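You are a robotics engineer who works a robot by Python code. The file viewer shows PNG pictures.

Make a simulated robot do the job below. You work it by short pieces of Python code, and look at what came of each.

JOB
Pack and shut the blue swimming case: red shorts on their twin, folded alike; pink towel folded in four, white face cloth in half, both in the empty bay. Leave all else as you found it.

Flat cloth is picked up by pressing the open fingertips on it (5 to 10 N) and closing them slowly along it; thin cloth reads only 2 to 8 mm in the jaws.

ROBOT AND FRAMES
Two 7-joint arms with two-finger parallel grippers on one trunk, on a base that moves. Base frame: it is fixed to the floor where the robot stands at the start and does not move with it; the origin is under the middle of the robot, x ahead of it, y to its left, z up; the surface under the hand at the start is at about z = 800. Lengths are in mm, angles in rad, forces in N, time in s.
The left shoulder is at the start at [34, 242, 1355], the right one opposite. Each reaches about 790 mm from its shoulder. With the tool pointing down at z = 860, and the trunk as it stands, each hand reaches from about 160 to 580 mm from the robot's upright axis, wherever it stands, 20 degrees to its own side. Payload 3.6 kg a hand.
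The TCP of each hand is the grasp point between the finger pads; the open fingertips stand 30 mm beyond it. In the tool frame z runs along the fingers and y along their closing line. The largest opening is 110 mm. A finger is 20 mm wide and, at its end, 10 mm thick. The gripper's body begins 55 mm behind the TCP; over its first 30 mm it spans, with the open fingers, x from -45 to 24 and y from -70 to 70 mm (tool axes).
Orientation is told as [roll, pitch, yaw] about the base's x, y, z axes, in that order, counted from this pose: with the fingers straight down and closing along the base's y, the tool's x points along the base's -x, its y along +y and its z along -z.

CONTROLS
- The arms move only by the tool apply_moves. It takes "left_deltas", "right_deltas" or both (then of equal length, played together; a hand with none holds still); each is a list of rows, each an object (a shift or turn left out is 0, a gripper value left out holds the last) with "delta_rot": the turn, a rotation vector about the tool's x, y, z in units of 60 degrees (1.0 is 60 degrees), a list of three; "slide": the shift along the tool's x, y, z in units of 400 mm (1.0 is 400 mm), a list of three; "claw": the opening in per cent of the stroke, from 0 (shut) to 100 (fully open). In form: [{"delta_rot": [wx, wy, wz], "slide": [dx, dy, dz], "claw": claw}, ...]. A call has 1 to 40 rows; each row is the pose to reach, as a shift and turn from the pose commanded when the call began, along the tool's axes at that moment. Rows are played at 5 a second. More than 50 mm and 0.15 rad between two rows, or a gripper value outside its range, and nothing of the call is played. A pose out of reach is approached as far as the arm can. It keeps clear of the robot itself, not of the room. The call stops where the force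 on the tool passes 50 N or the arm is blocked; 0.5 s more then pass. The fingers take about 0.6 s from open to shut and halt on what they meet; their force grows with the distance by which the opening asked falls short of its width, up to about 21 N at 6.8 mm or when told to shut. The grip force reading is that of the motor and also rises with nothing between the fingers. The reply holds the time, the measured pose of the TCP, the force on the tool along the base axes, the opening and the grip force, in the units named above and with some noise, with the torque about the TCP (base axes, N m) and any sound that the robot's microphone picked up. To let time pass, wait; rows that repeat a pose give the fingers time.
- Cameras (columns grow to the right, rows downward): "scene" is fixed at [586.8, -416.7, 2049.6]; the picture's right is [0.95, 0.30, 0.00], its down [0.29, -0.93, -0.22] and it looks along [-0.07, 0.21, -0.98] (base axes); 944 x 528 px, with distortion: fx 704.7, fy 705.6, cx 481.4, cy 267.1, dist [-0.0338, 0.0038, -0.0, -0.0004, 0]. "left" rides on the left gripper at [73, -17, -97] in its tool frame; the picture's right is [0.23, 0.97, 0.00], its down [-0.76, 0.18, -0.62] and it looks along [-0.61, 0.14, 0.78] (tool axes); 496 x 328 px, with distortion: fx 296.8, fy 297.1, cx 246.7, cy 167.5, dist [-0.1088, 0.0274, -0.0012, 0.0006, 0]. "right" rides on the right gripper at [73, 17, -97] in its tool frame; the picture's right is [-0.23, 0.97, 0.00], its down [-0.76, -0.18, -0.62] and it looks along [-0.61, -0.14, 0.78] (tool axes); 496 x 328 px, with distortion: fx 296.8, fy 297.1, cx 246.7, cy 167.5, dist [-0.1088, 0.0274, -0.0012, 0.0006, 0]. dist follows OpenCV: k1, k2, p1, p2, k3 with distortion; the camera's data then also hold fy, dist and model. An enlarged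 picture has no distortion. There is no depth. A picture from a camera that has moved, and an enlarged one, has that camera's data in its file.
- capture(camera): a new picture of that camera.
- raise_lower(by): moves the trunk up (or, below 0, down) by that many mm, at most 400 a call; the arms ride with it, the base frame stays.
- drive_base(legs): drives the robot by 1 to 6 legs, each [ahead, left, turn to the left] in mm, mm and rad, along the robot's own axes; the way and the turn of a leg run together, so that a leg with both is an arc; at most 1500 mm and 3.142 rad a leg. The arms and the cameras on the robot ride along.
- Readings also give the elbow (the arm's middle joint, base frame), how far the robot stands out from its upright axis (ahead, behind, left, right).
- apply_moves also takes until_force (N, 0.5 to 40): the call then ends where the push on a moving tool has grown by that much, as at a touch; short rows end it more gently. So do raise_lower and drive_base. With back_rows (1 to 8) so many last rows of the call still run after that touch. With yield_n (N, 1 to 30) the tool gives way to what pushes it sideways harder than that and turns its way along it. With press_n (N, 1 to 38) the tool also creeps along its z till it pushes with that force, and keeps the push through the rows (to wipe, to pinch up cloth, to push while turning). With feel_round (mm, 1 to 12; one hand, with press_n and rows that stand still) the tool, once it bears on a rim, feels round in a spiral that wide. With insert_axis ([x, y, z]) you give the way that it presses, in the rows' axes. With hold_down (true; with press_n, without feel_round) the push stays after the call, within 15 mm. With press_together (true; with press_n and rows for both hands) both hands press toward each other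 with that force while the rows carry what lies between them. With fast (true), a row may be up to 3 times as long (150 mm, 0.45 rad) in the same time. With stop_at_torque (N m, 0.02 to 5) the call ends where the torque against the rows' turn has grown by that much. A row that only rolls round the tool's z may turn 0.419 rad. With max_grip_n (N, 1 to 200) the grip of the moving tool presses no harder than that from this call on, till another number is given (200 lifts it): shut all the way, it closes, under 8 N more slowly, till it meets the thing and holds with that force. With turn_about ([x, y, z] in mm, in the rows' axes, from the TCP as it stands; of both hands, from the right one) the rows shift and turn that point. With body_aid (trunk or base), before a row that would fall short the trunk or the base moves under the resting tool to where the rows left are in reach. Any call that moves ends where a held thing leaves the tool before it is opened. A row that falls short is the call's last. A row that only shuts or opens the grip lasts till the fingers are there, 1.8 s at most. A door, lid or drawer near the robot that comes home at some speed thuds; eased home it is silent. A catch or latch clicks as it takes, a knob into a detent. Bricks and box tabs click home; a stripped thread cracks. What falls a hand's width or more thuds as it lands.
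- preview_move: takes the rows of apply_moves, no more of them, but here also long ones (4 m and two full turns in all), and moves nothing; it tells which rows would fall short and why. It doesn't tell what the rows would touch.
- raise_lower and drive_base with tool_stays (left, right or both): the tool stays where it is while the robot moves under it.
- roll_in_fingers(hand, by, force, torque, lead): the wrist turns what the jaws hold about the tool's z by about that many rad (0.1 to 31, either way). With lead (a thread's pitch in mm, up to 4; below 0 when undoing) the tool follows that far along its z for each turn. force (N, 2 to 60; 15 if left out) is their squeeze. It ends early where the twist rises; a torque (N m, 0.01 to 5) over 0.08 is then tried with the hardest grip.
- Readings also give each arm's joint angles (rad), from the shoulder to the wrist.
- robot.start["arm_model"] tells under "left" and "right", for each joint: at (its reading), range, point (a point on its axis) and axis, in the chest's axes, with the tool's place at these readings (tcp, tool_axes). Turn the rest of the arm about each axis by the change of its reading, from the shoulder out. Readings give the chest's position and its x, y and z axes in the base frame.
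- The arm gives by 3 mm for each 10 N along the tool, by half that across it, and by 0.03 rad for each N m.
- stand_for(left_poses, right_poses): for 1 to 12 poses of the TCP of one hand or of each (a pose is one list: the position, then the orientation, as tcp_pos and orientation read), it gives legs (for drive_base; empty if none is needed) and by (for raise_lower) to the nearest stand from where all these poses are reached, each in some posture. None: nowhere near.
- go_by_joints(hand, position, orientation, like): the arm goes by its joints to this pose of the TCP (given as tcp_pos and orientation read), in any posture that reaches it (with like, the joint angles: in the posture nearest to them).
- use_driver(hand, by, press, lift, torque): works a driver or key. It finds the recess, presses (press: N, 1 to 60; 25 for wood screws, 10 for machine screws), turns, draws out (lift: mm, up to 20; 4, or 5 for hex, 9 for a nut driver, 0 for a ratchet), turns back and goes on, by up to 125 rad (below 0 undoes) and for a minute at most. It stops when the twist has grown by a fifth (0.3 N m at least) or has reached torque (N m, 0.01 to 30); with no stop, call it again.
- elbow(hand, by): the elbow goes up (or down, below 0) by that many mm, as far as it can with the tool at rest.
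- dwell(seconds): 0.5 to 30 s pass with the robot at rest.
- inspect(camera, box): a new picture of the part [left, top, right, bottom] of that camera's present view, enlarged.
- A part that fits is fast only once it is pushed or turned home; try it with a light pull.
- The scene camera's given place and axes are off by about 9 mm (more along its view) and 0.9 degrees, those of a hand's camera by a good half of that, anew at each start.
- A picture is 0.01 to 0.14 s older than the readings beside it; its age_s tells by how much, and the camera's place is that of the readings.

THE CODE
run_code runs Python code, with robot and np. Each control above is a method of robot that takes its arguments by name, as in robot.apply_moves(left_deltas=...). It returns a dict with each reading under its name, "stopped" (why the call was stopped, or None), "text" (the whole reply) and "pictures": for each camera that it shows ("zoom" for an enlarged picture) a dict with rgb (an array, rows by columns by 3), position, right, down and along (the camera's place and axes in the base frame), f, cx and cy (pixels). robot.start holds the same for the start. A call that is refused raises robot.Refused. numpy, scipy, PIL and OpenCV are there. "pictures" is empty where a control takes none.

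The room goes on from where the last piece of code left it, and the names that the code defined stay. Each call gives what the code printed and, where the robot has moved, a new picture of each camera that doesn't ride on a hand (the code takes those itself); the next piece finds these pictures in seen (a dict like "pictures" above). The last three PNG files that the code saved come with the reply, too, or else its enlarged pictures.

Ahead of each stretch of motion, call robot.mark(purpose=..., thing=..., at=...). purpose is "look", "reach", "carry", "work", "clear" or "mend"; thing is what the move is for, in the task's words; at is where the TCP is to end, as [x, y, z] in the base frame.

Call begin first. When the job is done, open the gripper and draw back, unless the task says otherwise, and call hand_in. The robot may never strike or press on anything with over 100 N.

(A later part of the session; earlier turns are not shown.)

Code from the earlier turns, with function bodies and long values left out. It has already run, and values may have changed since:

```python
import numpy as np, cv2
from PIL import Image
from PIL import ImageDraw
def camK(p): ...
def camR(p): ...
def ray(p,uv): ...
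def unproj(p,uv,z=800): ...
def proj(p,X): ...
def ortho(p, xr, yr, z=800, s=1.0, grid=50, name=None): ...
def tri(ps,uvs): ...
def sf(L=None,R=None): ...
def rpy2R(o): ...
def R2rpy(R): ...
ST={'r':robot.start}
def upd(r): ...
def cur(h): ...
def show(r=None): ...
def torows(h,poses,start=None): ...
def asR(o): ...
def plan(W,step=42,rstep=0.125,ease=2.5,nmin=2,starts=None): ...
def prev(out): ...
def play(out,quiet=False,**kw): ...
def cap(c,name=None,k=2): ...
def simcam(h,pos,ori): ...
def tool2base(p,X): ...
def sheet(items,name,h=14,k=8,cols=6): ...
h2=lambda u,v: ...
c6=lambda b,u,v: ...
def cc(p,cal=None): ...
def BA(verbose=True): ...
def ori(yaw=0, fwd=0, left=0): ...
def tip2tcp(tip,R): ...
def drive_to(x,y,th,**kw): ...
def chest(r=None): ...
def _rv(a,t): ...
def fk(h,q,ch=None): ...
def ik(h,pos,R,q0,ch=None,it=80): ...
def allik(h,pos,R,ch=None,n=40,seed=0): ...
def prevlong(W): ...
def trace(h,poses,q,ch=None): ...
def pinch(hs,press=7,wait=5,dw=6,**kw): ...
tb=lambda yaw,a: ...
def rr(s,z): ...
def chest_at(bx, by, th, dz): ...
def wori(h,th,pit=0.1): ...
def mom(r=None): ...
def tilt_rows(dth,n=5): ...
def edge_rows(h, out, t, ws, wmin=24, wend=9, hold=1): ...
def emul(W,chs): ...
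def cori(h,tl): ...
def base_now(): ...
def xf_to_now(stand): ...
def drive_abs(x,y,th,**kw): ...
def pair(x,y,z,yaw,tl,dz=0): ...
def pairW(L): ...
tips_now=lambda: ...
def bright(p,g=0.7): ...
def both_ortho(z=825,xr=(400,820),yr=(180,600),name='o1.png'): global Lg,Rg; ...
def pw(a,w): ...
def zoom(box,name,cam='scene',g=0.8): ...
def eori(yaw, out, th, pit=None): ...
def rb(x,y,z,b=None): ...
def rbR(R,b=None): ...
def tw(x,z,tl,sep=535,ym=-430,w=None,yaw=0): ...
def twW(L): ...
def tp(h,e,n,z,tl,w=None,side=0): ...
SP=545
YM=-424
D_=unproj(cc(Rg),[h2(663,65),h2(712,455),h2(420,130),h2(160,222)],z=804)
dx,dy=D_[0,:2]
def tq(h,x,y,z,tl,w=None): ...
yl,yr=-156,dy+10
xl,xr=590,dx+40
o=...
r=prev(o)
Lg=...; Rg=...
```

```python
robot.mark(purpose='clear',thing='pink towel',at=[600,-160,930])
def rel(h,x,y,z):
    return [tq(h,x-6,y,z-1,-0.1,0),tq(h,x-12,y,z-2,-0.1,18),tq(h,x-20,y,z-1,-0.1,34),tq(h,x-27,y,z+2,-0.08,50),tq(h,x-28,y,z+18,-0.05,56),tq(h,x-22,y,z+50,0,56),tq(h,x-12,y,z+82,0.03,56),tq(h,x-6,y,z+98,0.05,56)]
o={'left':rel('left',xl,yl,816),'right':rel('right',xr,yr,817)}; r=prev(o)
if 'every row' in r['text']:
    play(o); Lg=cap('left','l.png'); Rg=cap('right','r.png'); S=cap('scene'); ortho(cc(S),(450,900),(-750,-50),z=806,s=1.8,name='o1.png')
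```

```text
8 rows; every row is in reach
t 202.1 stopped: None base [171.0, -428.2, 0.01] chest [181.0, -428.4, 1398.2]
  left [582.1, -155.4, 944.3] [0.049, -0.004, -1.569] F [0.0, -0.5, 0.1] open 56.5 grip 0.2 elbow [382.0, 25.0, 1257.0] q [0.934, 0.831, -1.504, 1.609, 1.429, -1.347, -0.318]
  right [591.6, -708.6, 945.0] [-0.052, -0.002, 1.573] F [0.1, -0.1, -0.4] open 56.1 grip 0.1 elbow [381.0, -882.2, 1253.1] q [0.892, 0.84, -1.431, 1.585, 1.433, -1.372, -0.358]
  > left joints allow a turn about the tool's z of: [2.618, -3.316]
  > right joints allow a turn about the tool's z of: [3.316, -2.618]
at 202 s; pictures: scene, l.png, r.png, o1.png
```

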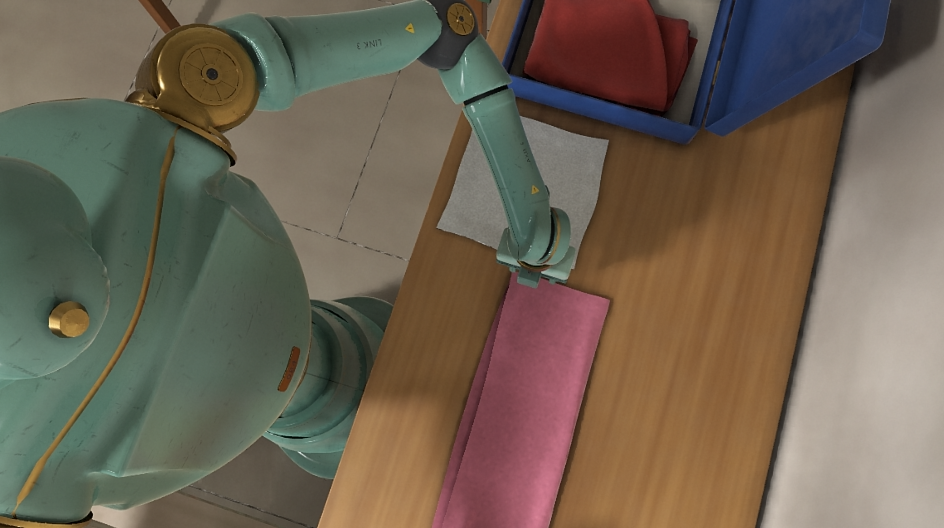

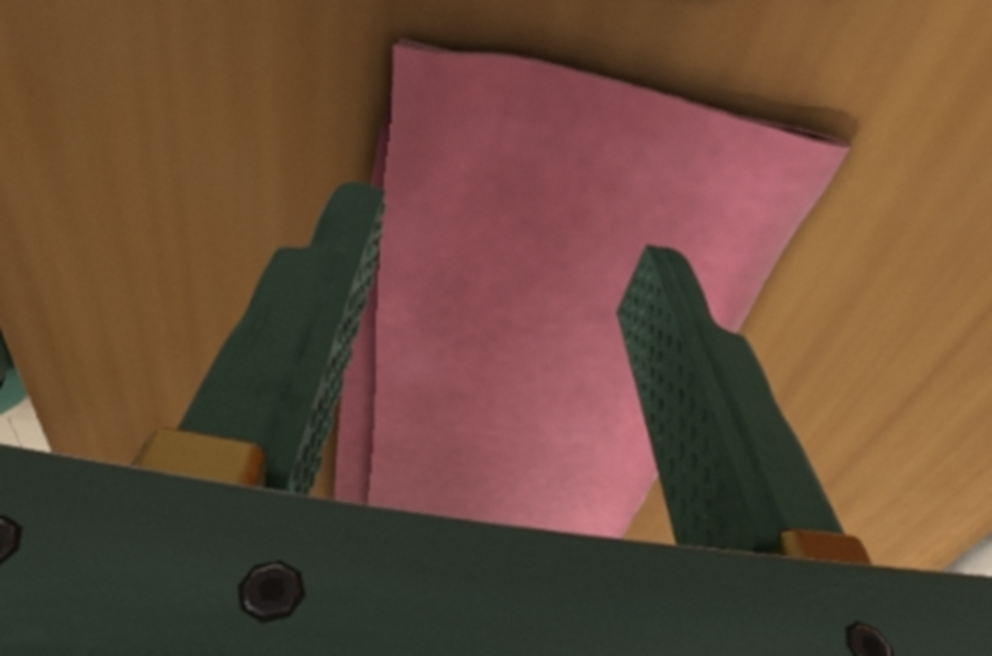

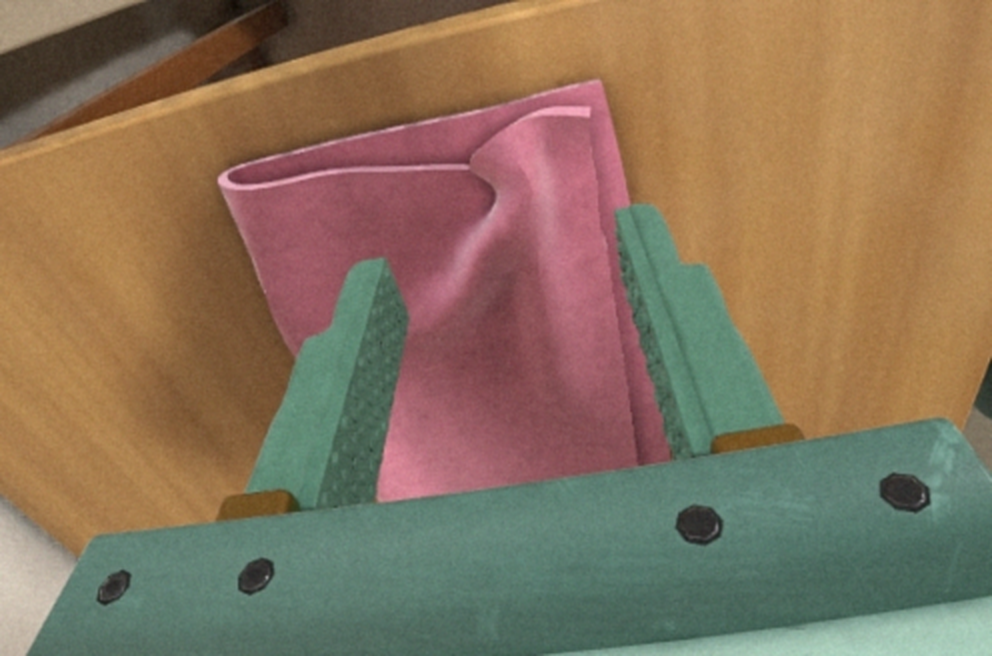

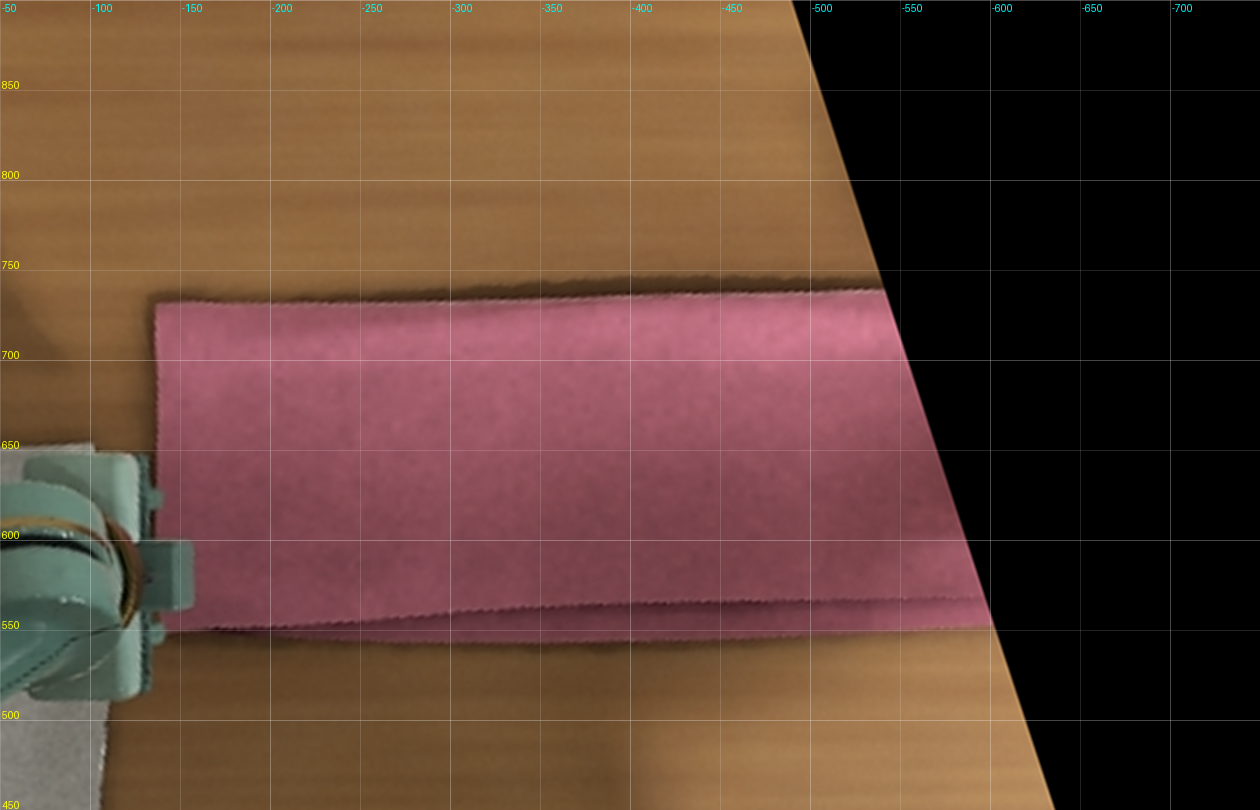

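```python
show()
S0=cap('scene','s.png',k=2)
Lg=cap('left');Rg=cap('right')
Image.fromarray(np.hstack([Lg['rgb'],Rg['rgb']])).resize((1984,656),Image.LANCZOS).save('h.png')
ortho(cc(S0),(350,850),(-560,250),z=803,s=2,name='o1.png')
print(base_now())
```

```text
t 202.1 stopped: None base [171.0, -428.2, 0.01] chest [181.0, -428.4, 1398.2]
  left [582.1, -155.4, 944.3] [0.049, -0.004, -1.569] F [0.0, -0.5, 0.1] open 56.5 grip 0.2 elbow [382.0, 25.0, 1257.0] q [0.934, 0.831, -1.504, 1.609, 1.429, -1.347, -0.318]
  right [591.6, -708.6, 945.0] [-0.052, -0.002, 1.573] F [0.1, -0.1, -0.4] open 56.1 grip 0.1 elbow [381.0, -882.2, 1253.1] q [0.892, 0.84, -1.431, 1.585, 1.433, -1.372, -0.358]
  > left joints allow a turn about the tool's z of: [2.618, -3.316]
  > right joints allow a turn about the tool's z of: [3.316, -2.618]
[ 171.6 -428.5    0. ]
at 202 s; pictures: s.png, h.png, o1.png
```

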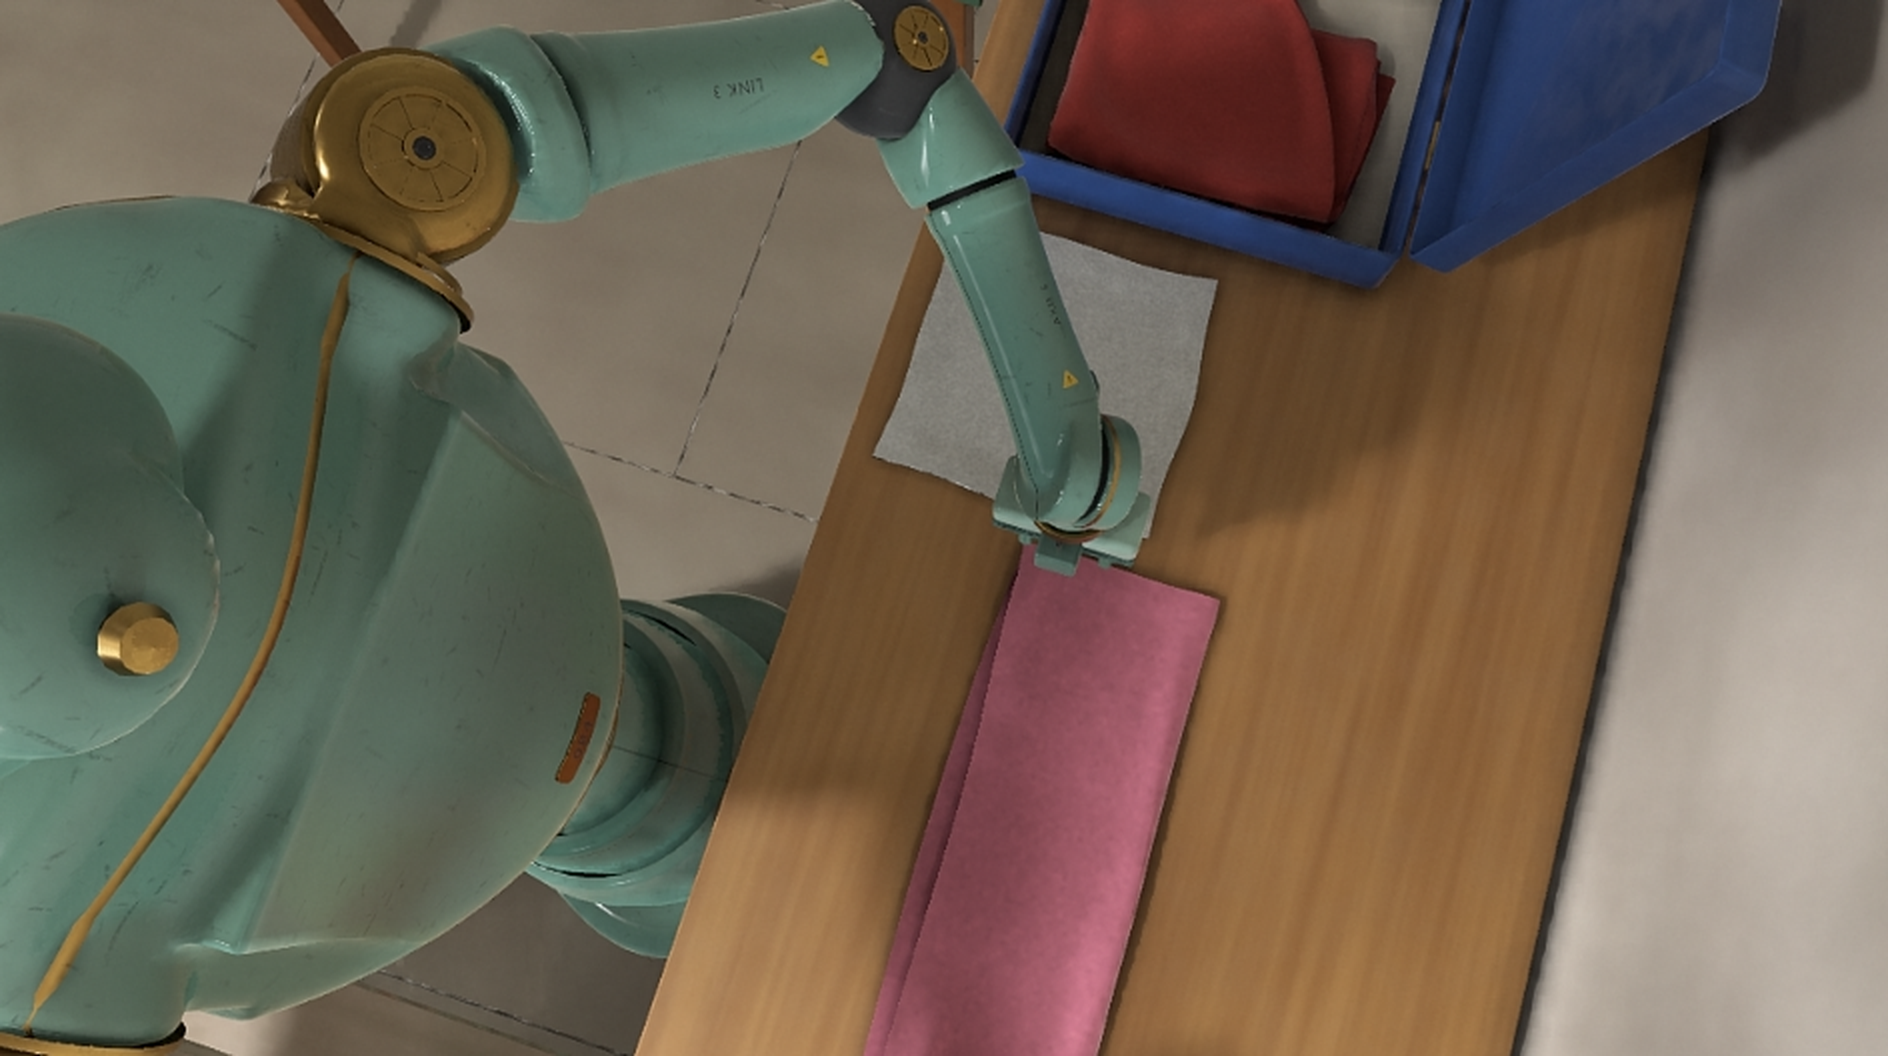

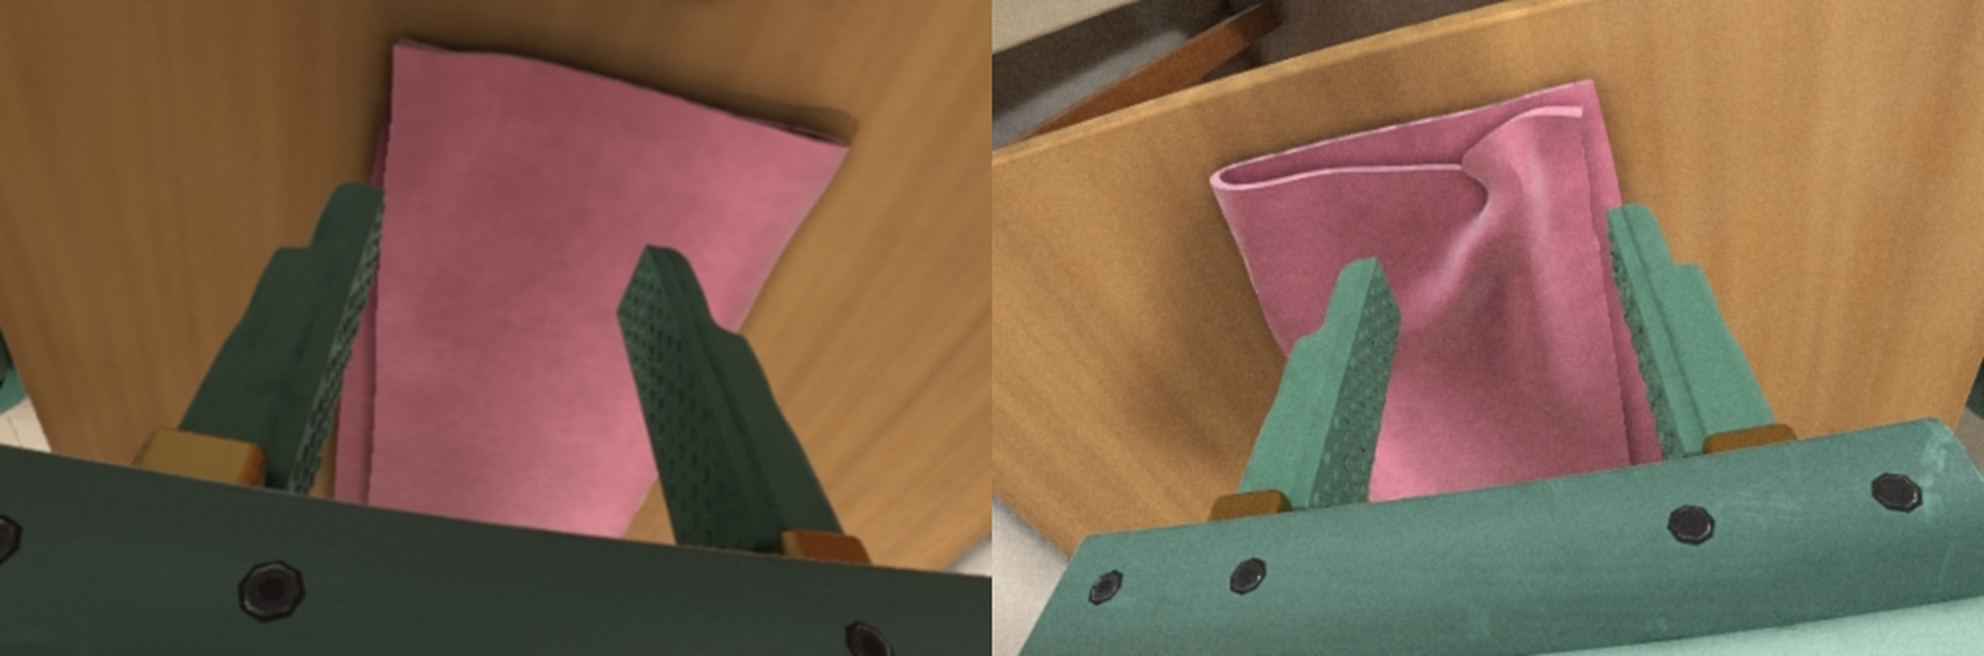

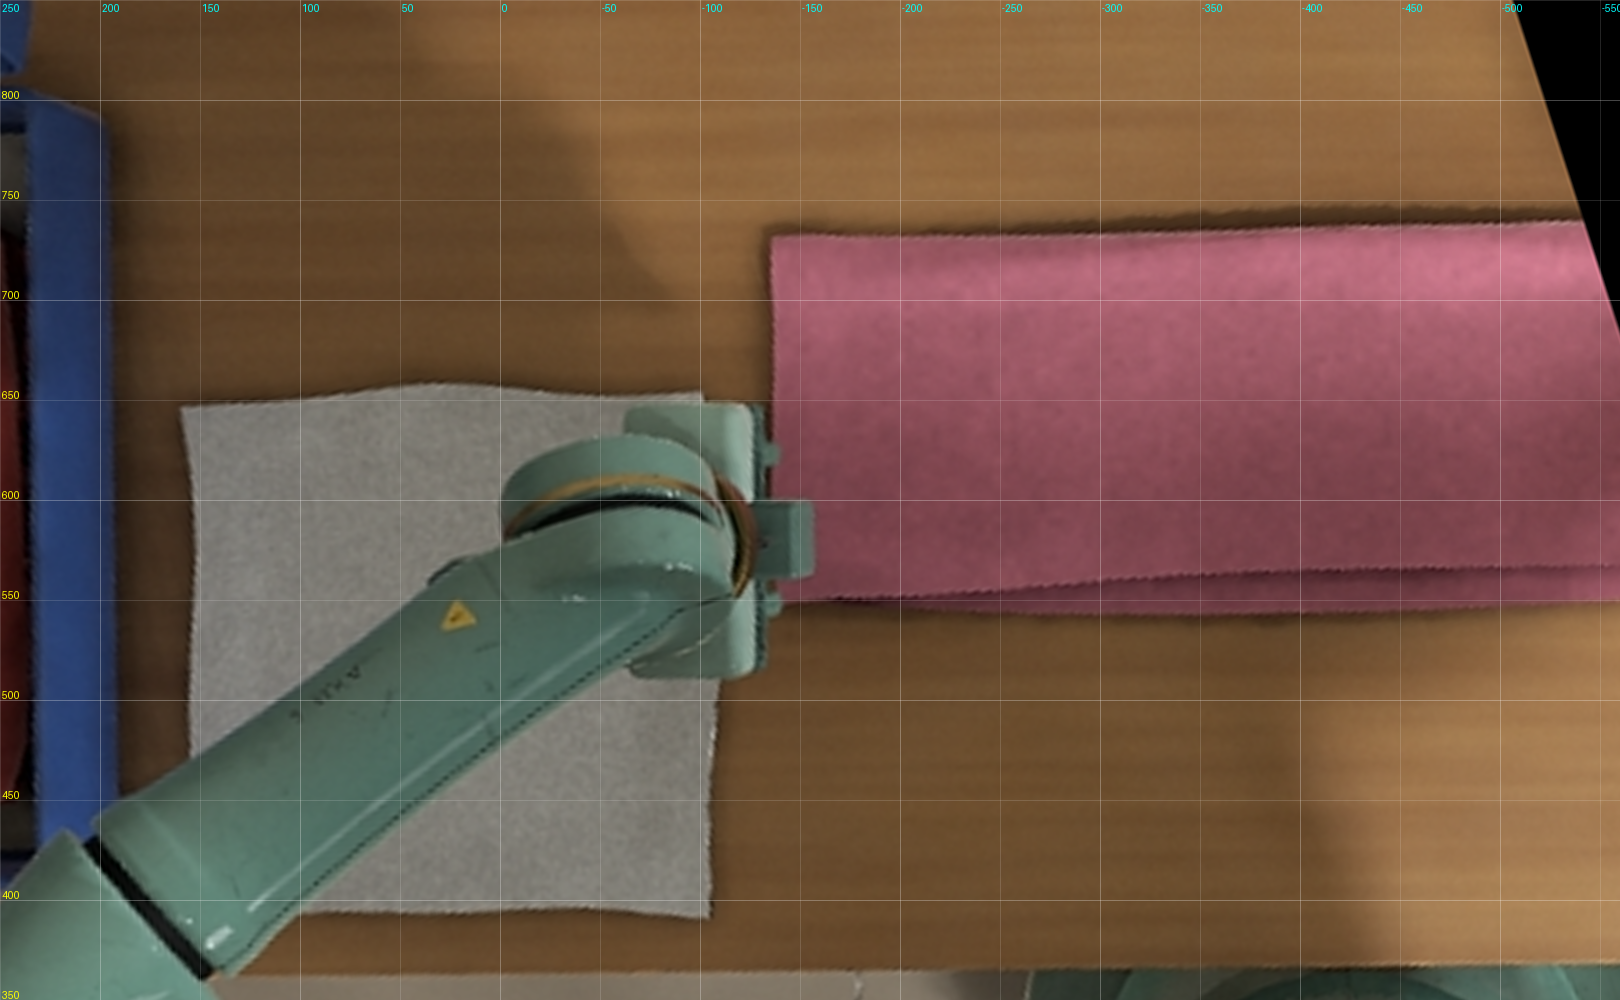

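```python
out=np.array([0,1.,0])
Rp=eori(0,out,0.10)
tipP=np.array([641,-157,808.])
prevlong({'left':[(tip2tcp(tipP+[0,0,40],Rp),Rp),(tip2tcp(tipP-[0,0,8],Rp),Rp),(tip2tcp(tipP+[0,-20,-4],eori(0,out,0.2)),eori(0,out,0.2))]})
def T(x,y,z,yaw,f=0,l=0):
    R=ori(yaw,f,l); return (tip2tcp([x,y,z],R),R)
for st,dz in [((200,135,0),110),((215,135,-0.15),110),((215,135,0),60)]:
    print('stand',st,dz)
    ch0=chest_at(172,-428,0.006,45); ch1=chest_at(172,-428,0.006,dz); ch=chest_at(*st,dz)
    W=[T(641,-160,810,0),T(641,-280,1200,0,0.2),T(641,-280,1430,0.3,0.35),]
    chs=[ch0,ch0,ch1]
    W+=[T(560,500,1430,1.0,0.35),T(470,663,1430,np.pi/2,0.2),T(470,663,1345,np.pi/2,0.2),T(600,663,1200,np.pi/2,0.25),T(735,663,1055,np.pi/2,0.45),T(620,663,960,np.pi/2,0.1),T(505,663,825,np.pi/2,-0.15)]
    chs+=[ch]*7
    emul({'left':W},chs)
    q=np.array(ST['r']['left_joint angles'])
    for (p,R),c in zip(W,chs):
        q,e,el=ik('left',p,R,q,c); sh=c[0]+c[1]@[19.4,241.7,0]
        print(p.round(0),q.round(2),round(e,4),el.round(0),'wr',np.linalg.norm(p-190*R[:,2]-sh).round(0))
```

```text
every row is in reach
stand (200, 135, 0) 110
left hand would fall short: row 5, 6, 7, 8, 9, 10 (row 5: joint 1, 5 at its end (1 is at the shoulder); short by 81.0 mm and 2.478 rad; another posture of the arm reaches the last pose; with body_aid the robot looks for a place from which the rows are in reach)
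[ 641. -160.  840.] [ 0.8  0.4 -1.4  0.8  1.5 -1.2  0.7] 0.0001 [ 416.  -90. 1198.] wr 579.0
[ 635. -280. 1229.] [ 1.5  0.6 -1.4  1.8  2.  -2.   1.9] 0.0 [ 465.  -27. 1370.] wr 412.0
[ 631. -280. 1458.] [ 1.8  0.6 -1.4  1.8  2.3 -2.2  2.2] 0.0 [ 450.  -33. 1541.] wr 426.0
[ 550.  500. 1458.] [ 2.   1.4 -1.4  2.1  2.5 -2.2  2.5] 0.0 [ 297.  677. 1505.] wr 341.0
[ 464.  663. 1459.] [ 1.9  1.7 -1.2  1.9  2.9 -2.7  2.9] 0.0001 [ 198.  689. 1470.] wr 398.0
[ 464.  663. 1374.] [ 2.   1.9 -1.6  2.   2.4 -2.3  2.6] 0.0 [ 165.  685. 1438.] wr 367.0
[ 593.  663. 1229.] [ 2.1  1.5 -2.2  1.7  1.9 -1.3  2.1] 0.0002 [ 263.  687. 1469.] wr 439.0
[ 722.  663. 1082.] [ 1.4  1.  -2.2  1.   2.1 -0.5  1.6] 0.0 [ 408.  621. 1422.] wr 553.0
[617. 663. 990.] [ 1.3  0.9 -2.3  1.   2.2 -0.7  1.6] 0.0001 [ 405.  615. 1389.] wr 556.0
[509. 663. 855.] [ 0.7  0.6 -2.   0.2  2.6 -1.   1.3] 0.0012 [ 384.  525. 1246.] wr 603.0
stand (215, 135, -0.15) 110
left hand would fall short: row 5, 6, 7, 8, 9, 10 (row 5: joint 5, 7 at its end (1 is at the shoulder); short by 15.0 mm and 0.454 rad; another posture of the arm reaches the last pose; with body_aid the robot looks for a place from which the rows are in reach)
[ 641. -160.  840.] [ 0.8  0.4 -1.4  0.8  1.5 -1.2  0.7] 0.0001 [ 416.  -90. 1198.] wr 579.0
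[ 635. -280. 1229.] [ 1.5  0.6 -1.4  1.8  2.  -2.   1.9] 0.0 [ 465.  -27. 1370.] wr 412.0
[ 631. -280. 1458.] [ 1.8  0.6 -1.4  1.8  2.3 -2.2  2.2] 0.0 [ 450.  -33. 1541.] wr 426.0
[ 550.  500. 1458.] [ 2.1  1.6 -1.4  2.3  2.7 -2.4  2.7] 0.0 [ 324.  680. 1477.] wr 305.0
[ 464.  663. 1459.] [ 1.6  2.  -0.9  2.   2.9 -2.6  2.8] 0.0003 [ 191.  675. 1478.] wr 378.0
[ 464.  663. 1374.] [ 2.   2.1 -1.4  2.1  2.6 -2.5  2.6] 0.0 [ 177.  667. 1413.] wr 345.0
[ 593.  663. 1229.] [ 2.5  2.  -2.4  1.9  1.8 -1.9  2.3] 0.0001 [ 262.  665. 1355.] wr 406.0
[ 722.  663. 1082.] [ 1.6  1.2 -2.5  1.3  2.  -0.4  1.7] 0.0004 [ 429.  640. 1450.] wr 518.0
[617. 663. 990.] [ 1.4  1.2 -2.5  1.2  2.2 -0.5  1.6] 0.0001 [ 438.  630. 1418.] wr 525.0
[509. 663. 855.] [ 0.7  0.9 -2.2  0.7  2.6 -0.6  1.3] 0.0001 [ 430.  581. 1298.] wr 580.0
stand (215, 135, 0) 60
left hand would fall short: row 5, 6, 7, 8, 9, 10 (row 5: joint 1, 5 at its end (1 is at the shoulder); short by 138.0 mm and 4.241 rad; another posture of the arm reaches the last pose; with body_aid the robot looks for a place from which the rows are in reach)
[ 641. -160.  840.] [ 0.8  0.4 -1.4  0.8  1.5 -1.2  0.7] 0.0001 [ 416.  -90. 1198.] wr 579.0
[ 635. -280. 1229.] [ 1.5  0.6 -1.4  1.8  2.  -2.   1.9] 0.0 [ 465.  -27. 1370.] wr 412.0
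[ 631. -280. 1458.] [ 2.   0.6 -1.4  1.7  2.4 -2.2  2.2] 0.0003 [ 449.  -40. 1524.] wr 443.0
[ 550.  500. 1458.] [ 2.2  1.3 -1.5  2.1  2.7 -2.4  2.7] 0.0 [ 316.  674. 1478.] wr 353.0
[ 464.  663. 1459.] [ 0.9  1.9 -0.3  1.8  2.9 -2.4  2.6] 0.0002 [ 180.  674. 1493.] wr 413.0
[ 464.  663. 1374.] [ 1.4  1.9 -0.9  2.   2.6 -2.2  2.5] 0.0002 [ 160.  678. 1448.] wr 372.0
[ 593.  663. 1229.] [ 1.5  1.6 -1.5  1.8  2.  -1.6  2.2] 0.0 [ 257.  690. 1416.] wr 420.0
[ 722.  663. 1082.] [ 1.2  1.2 -1.6  1.3  1.7 -0.8  1.9] 0.0 [ 373.  656. 1366.] wr 518.0
[617. 663. 990.] [ 1.1  1.2 -1.8  1.3  1.8 -1.   1.9] 0.0 [ 363.  656. 1348.] wr 516.0
[509. 663. 855.] [ 0.8  1.  -1.8  1.   2.  -0.9  1.8] 0.0003 [ 373.  624. 1277.] wr 557.0
at 202 s; pictures: scene
```

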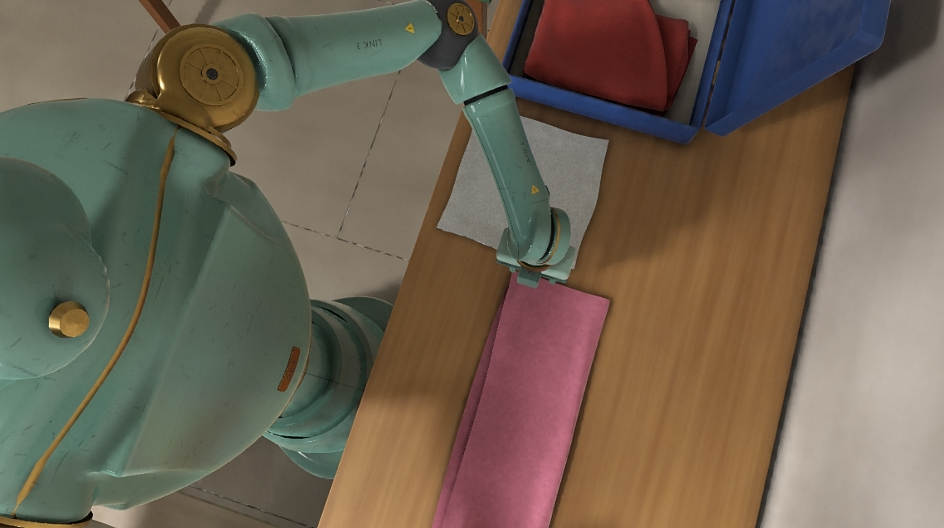

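```python
def E(x,y,z,yaw,th,w=None):
    o_=np.array([-np.sin(yaw),np.cos(yaw),0]); R=eori(yaw,o_,th); return (tip2tcp([x,y,z],R),R,w)
def chk(W,chs,h='left',q=None):
    emul({h:[w[:2] for w in W]},chs)
    q=np.array(ST['r'][h+'_joint angles']) if q is None else q
    for w,c in zip(W,chs):
        p,R=w[:2]
        q,e,el=ik(h,p,R,q,c); sh=c[0]+c[1]@[19.4,241.7*(1 if h=='left' else -1),0]
        print(p.round(0),q.round(2),round(e,4),el.round(0),'wr',np.linalg.norm(p-190*R[:,2]-sh).round(0))
hp=np.pi/2
for st,dz in [((205,120,0),-50),((205,120,-0.12),-50)]:
    print('stand',st,dz)
    ch0=chest_at(172,-428,0.006,45); ch1=chest_at(*st,45); ch=chest_at(*st,dz)
    W=[E(641,-160,810,0,0.15),E(641,-270,1200,-0.1,-0.1),E(641,-280,1350,-0.3,-0.3),E(680,-150,1440,-1.2,-0.7)]
    chs=[ch0]*4
    W+=[E(750,663,1440,-hp,-0.7)]; chs+=[ch1]
    W+=[E(750,663,1345,-hp,-0.7),E(600,663,1210,-hp,-0.2),E(460,663,1060,-hp,0.3),E(600,663,990,-hp,0),E(700,663,825,-hp,-0.1)]
    chs+=[ch]*5
    chk(W,chs)
```

```text
stand (205, 120, 0) -50
every row is in reach
[ 641. -156.  840.] [ 0.8  0.4 -1.3  0.7  1.6 -1.1  0.5] 0.0 [ 412.  -80. 1198.] wr 583.0
[ 641. -273. 1230.] [ 1.6  0.5 -1.5  1.6  2.2 -2.1  1.7] 0.0 [ 479.  -51. 1400.] wr 455.0
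[ 638. -288. 1379.] [ 2.   0.4 -1.6  1.5  2.7 -2.5  1.8] 0.0 [ 475.  -97. 1512.] wr 481.0
[ 662. -157. 1463.] [ 1.6  0.7 -0.9  1.9  2.3 -2.9  0.9] 0.0 [ 445.    2. 1430.] wr 409.0
[ 731.  663. 1463.] [ 1.4  0.6  0.3  1.2  1.4 -2.8 -0.8] 0.0001 [ 492.  533. 1377.] wr 526.0
[ 731.  663. 1368.] [ 1.4  0.7  0.2  1.3  1.7 -2.9 -0.6] 0.0004 [ 493.  558. 1270.] wr 512.0
[ 594.  663. 1239.] [ 0.7  1.3 -0.   1.7  2.5 -2.7 -0.3] 0.0 [ 321.  663. 1257.] wr 446.0
[ 469.  663. 1089.] [-0.4  1.3  0.6  1.9  2.7 -2.9 -0.2] 0.0001 [ 240.  664. 1222.] wr 409.0
[ 600.  663. 1020.] [ 0.4  0.7  0.3  1.5  1.9 -2.9 -0.6] 0.0001 [ 349.  574. 1096.] wr 471.0
[697. 663. 855.] [ 0.7  0.5  0.1  0.7  0.8 -1.6 -1.6] 0.0002 [ 433.  522. 1105.] wr 584.0
stand (205, 120, -0.12) -50
every row is in reach
[ 641. -156.  840.] [ 0.8  0.4 -1.3  0.7  1.6 -1.1  0.5] 0.0 [ 412.  -80. 1198.] wr 583.0
[ 641. -273. 1230.] [ 1.6  0.5 -1.5  1.6  2.2 -2.1  1.7] 0.0 [ 479.  -51. 1400.] wr 455.0
[ 638. -288. 1379.] [ 2.   0.4 -1.6  1.5  2.7 -2.5  1.8] 0.0 [ 475.  -97. 1512.] wr 481.0
[ 662. -157. 1463.] [ 1.6  0.7 -0.9  1.9  2.3 -2.9  0.9] 0.0 [ 445.    2. 1430.] wr 409.0
[ 731.  663. 1463.] [ 1.3  0.8  0.2  1.3  1.8 -2.9 -0.6] 0.0001 [ 492.  564. 1362.] wr 509.0
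[ 731.  663. 1368.] [ 1.3  0.9  0.2  1.4  2.  -2.9 -0.5] 0.0 [ 489.  584. 1262.] wr 497.0
[ 594.  663. 1239.] [-0.1  1.3  0.8  1.7  2.7 -2.9 -0.2] 0.0 [ 329.  659. 1247.] wr 432.0
[ 469.  663. 1089.] [-0.8  1.1  1.   1.9  2.7 -2.9 -0.2] 0.0004 [ 240.  654. 1222.] wr 396.0
[ 600.  663. 1020.] [ 0.2  0.8  0.5  1.6  2.  -2.9 -0.5] 0.0001 [ 349.  577. 1094.] wr 455.0
[697. 663. 855.] [ 0.5  0.6  0.4  0.9  0.9 -1.7 -1.5] 0.0001 [ 431.  517. 1083.] wr 567.0
at 202 s; pictures: scene
```

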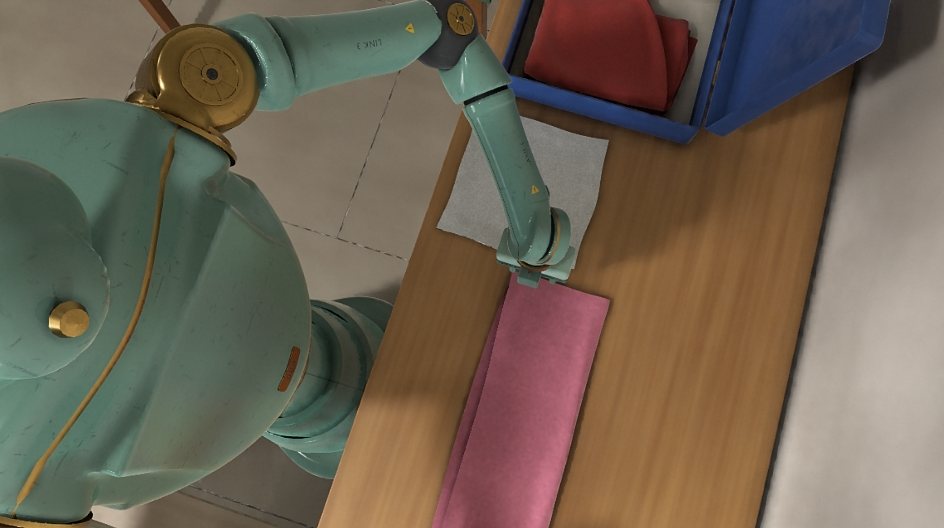

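```python
out=np.array([0,1.,0])
Rp=eori(0,out,0.093)
tipH=np.array([643,-158,826.])
robot.mark(purpose='reach',thing='pink towel',at=tip2tcp([643,-158,804],Rp).round().tolist())
o=plan({'left':[(tip2tcp([632,-158,858],eori(-0.25,out,0.08)),eori(-0.25,out,0.08),60),(tip2tcp(tipH,Rp),Rp,60)]},rstep=0.14)
r=prev(o)
if 'every row' in r['text']:
    play(o); mom()
    Lg=cap('left','h.png',k=3)
    I=ortho(bright(cc(Lg)),(520,780),(-280,-40),z=806,s=4,grid=20)
    D=ImageDraw.Draw(I); p,R=cur('left'); w=ST['r']['left_opening']
    for sg in (-1,1):
        a=p+R@[-10,sg*w/2,30]; b=p+R@[10,sg*(w/2+10),30]
        D.rectangle([min((-40-a[1])*4,(-40-b[1])*4),min((780-a[0])*4,(780-b[0])*4),max((-40-a[1])*4,(-40-b[1])*4),max((780-a[0])*4,(780-b[0])*4)],outline=(0,255,0))
    I.save('o1.png')
```

```text
13 rows; every row is in reach
t 205.2 stopped: None base [171.0, -428.2, 0.01] chest [181.0, -428.4, 1398.2]
  left [643.3, -155.7, 855.3] [-0.091, 0.007, 0.002] F [0.1, -0.6, 0.2] open 59.4 grip 0.0 elbow [412.8, -66.1, 1204.2] q [0.84, 0.482, -1.356, 0.857, 1.564, -1.173, 0.684]
  right [591.5, -708.6, 944.9] [-0.051, -0.001, 1.573] F [0.1, 0.1, -0.2] open 56.1 grip 0.1 elbow [381.0, -882.2, 1253.1] q [0.892, 0.84, -1.431, 1.585, 1.433, -1.372, -0.36]
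  > left joints allow a turn about the tool's z of: [3.665, -2.269]
   moments [0.08, 0.01, 0.0] [-0.01, 0.01, 0.01]
at 205 s; pictures: scene, h.png, o1.png
```

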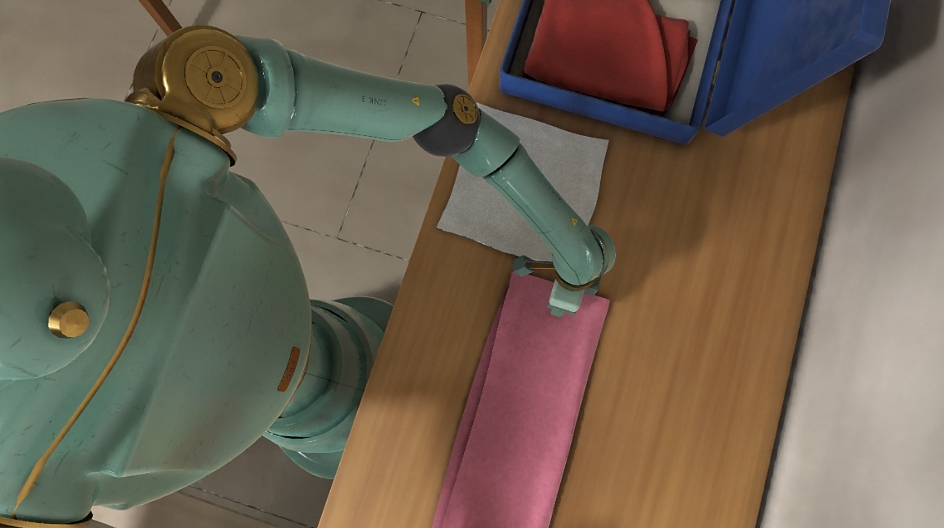

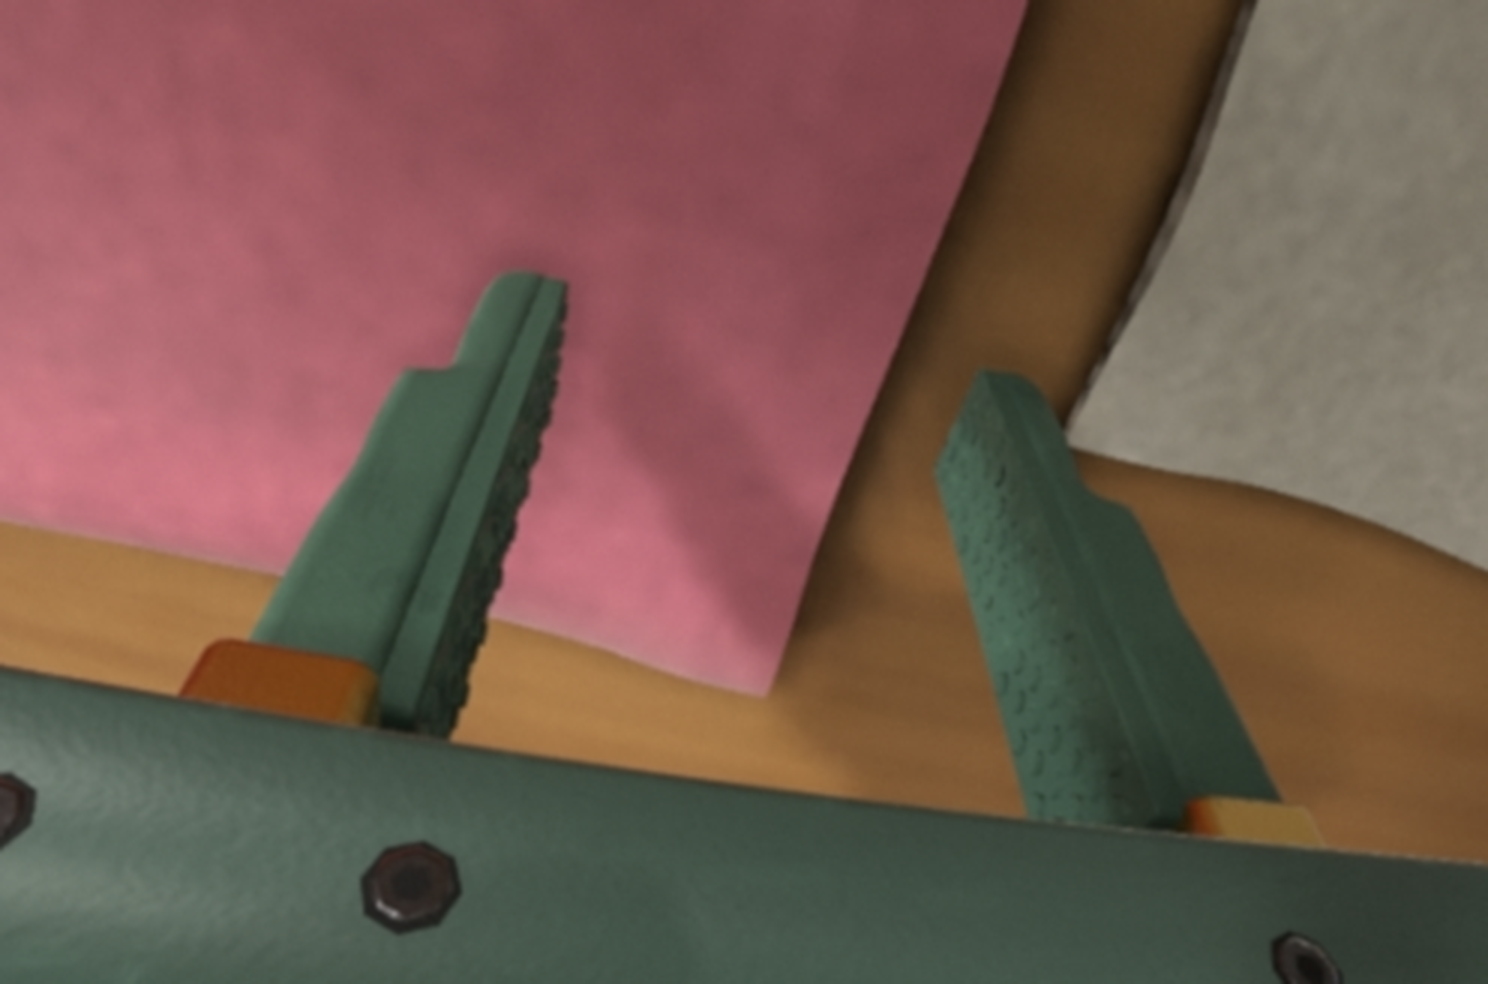

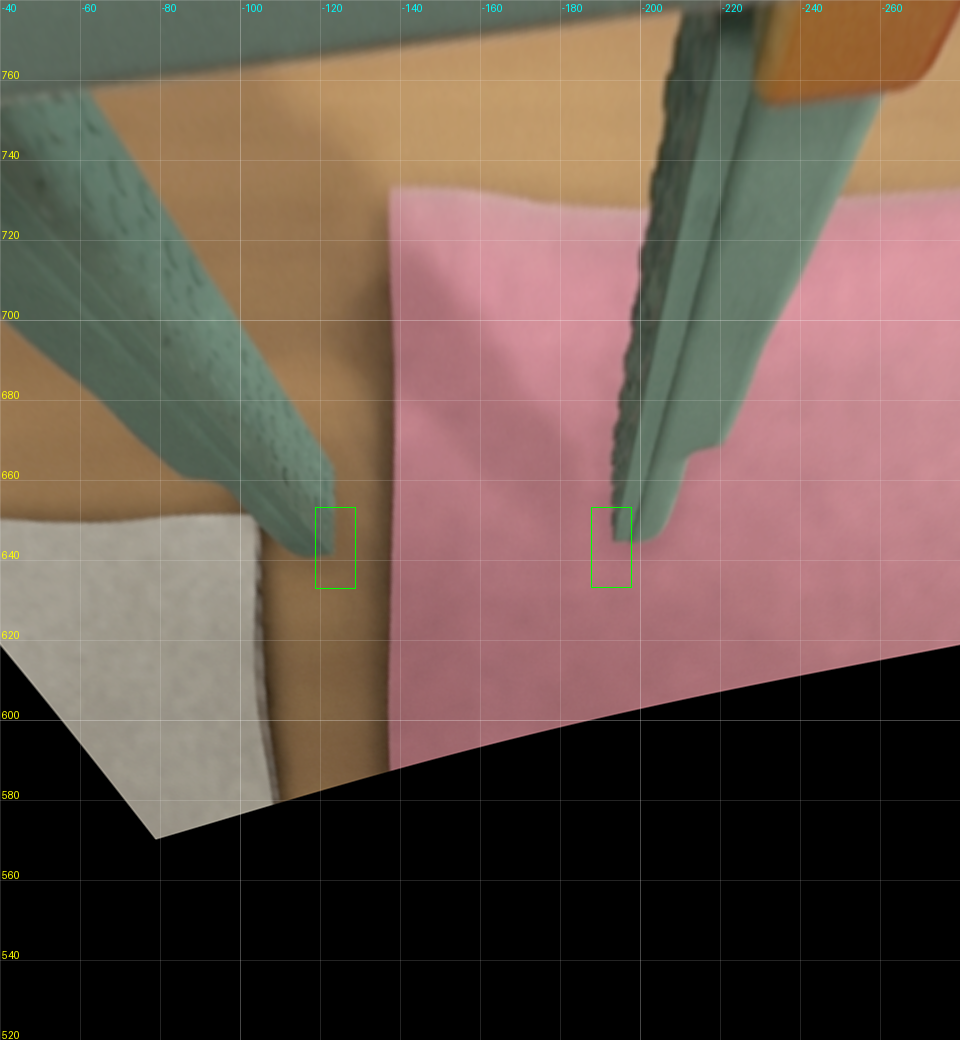

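```python
o=plan({'left':[(tip2tcp([643,-158.5,806],Rp),Rp,None)]},step=12,ease=1.5)
play(o,quiet=True)
r=upd(robot.apply_moves(left_deltas=[{}]*5,press_n=7.5)); show(); mom(); print(tips_now()[0])
Lg=cap('left','h.png',k=2)
```

```text
t 207.5 stopped: None base [171.0, -428.2, 0.01] chest [180.4, -428.5, 1398.4]
  left [643.4, -155.4, 833.2] [-0.091, -0.007, 0.0] F [-0.6, -0.2, 7.1] open 59.2 grip 0.0 elbow [414.0, -86.9, 1193.9] q [0.815, 0.412, -1.337, 0.71, 1.553, -1.105, 0.576]
  right [591.1, -708.6, 944.8] [-0.051, -0.001, 1.573] F [0.2, -0.1, 0.0] open 56.1 grip 0.1 elbow [381.0, -882.2, 1253.1] q [0.892, 0.84, -1.431, 1.583, 1.433, -1.372, -0.36]
  > left joints allow a turn about the tool's z of: [3.491, -2.443]
   moments [0.13, 0.06, 0.0] [0.03, 0.03, 0.0]
[ 643.6 -158.1  803.3]
at 208 s; pictures: scene, h.png
```

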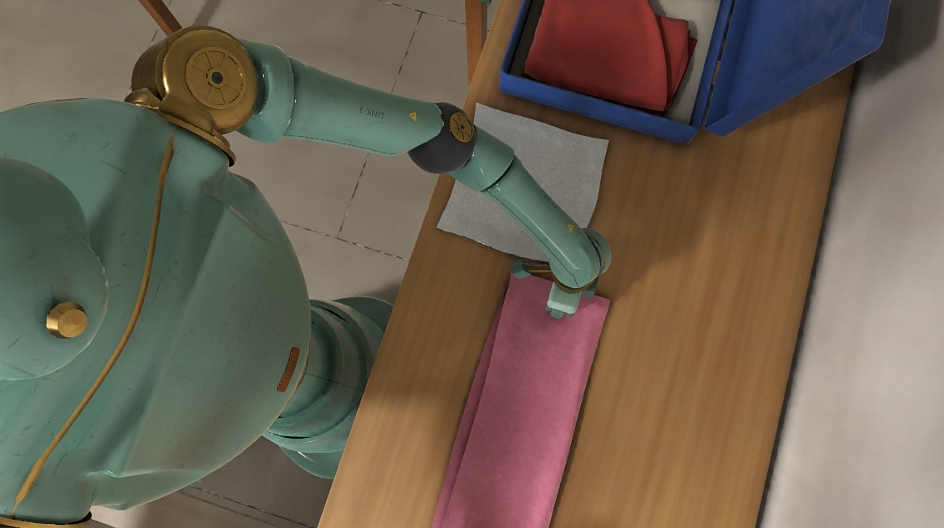

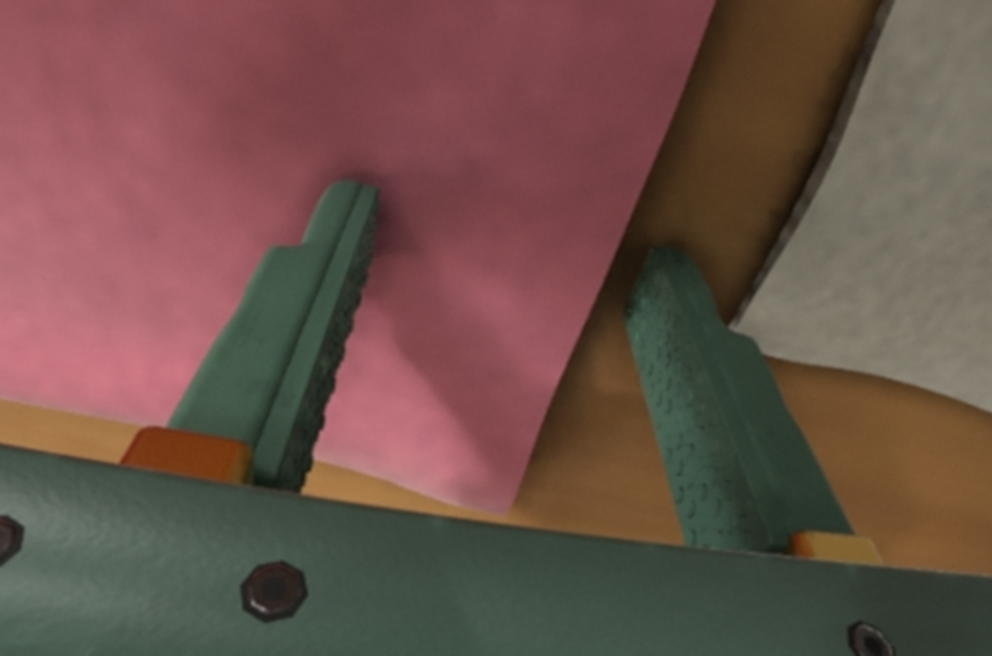

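```python
robot.mark(purpose='work',thing='pink towel',at=[643,-178,833])
rows=edge_rows('left',out,6.0,[54,48,42,36,30,24,18,12,6,0,0],wmin=26,wend=13)
r=play({'left':rows},press_n=7.5); mom(); print(tips_now()[0])
Lg=cap('left','h.png',k=3)
zoom([470,230,650,350],'z.png','scene')
```

```text
t 210.0 stopped: None base [171.1, -428.2, 0.01] chest [180.3, -428.4, 1398.4]
  left [644.3, -175.7, 835.2] [-0.176, -0.011, 0.002] F [0.7, 1.2, 7.2] open 8.8 grip 20.6 elbow [413.0, -89.0, 1191.0] q [0.798, 0.401, -1.288, 0.714, 1.604, -1.093, 0.52]
  right [591.1, -708.5, 945.0] [-0.053, -0.002, 1.573] F [0.1, -0.3, 0.0] open 56.1 grip 0.0 elbow [381.0, -882.2, 1253.1] q [0.892, 0.84, -1.431, 1.583, 1.433, -1.372, -0.36]
  > left joints allow a turn about the tool's z of: [3.491, -2.443]
   moments [0.02, 0.0, 0.0] [0.04, 0.02, 0.0]
[ 644.6 -181.   805.7]
at 210 s; pictures: scene, h.png, z.png
```

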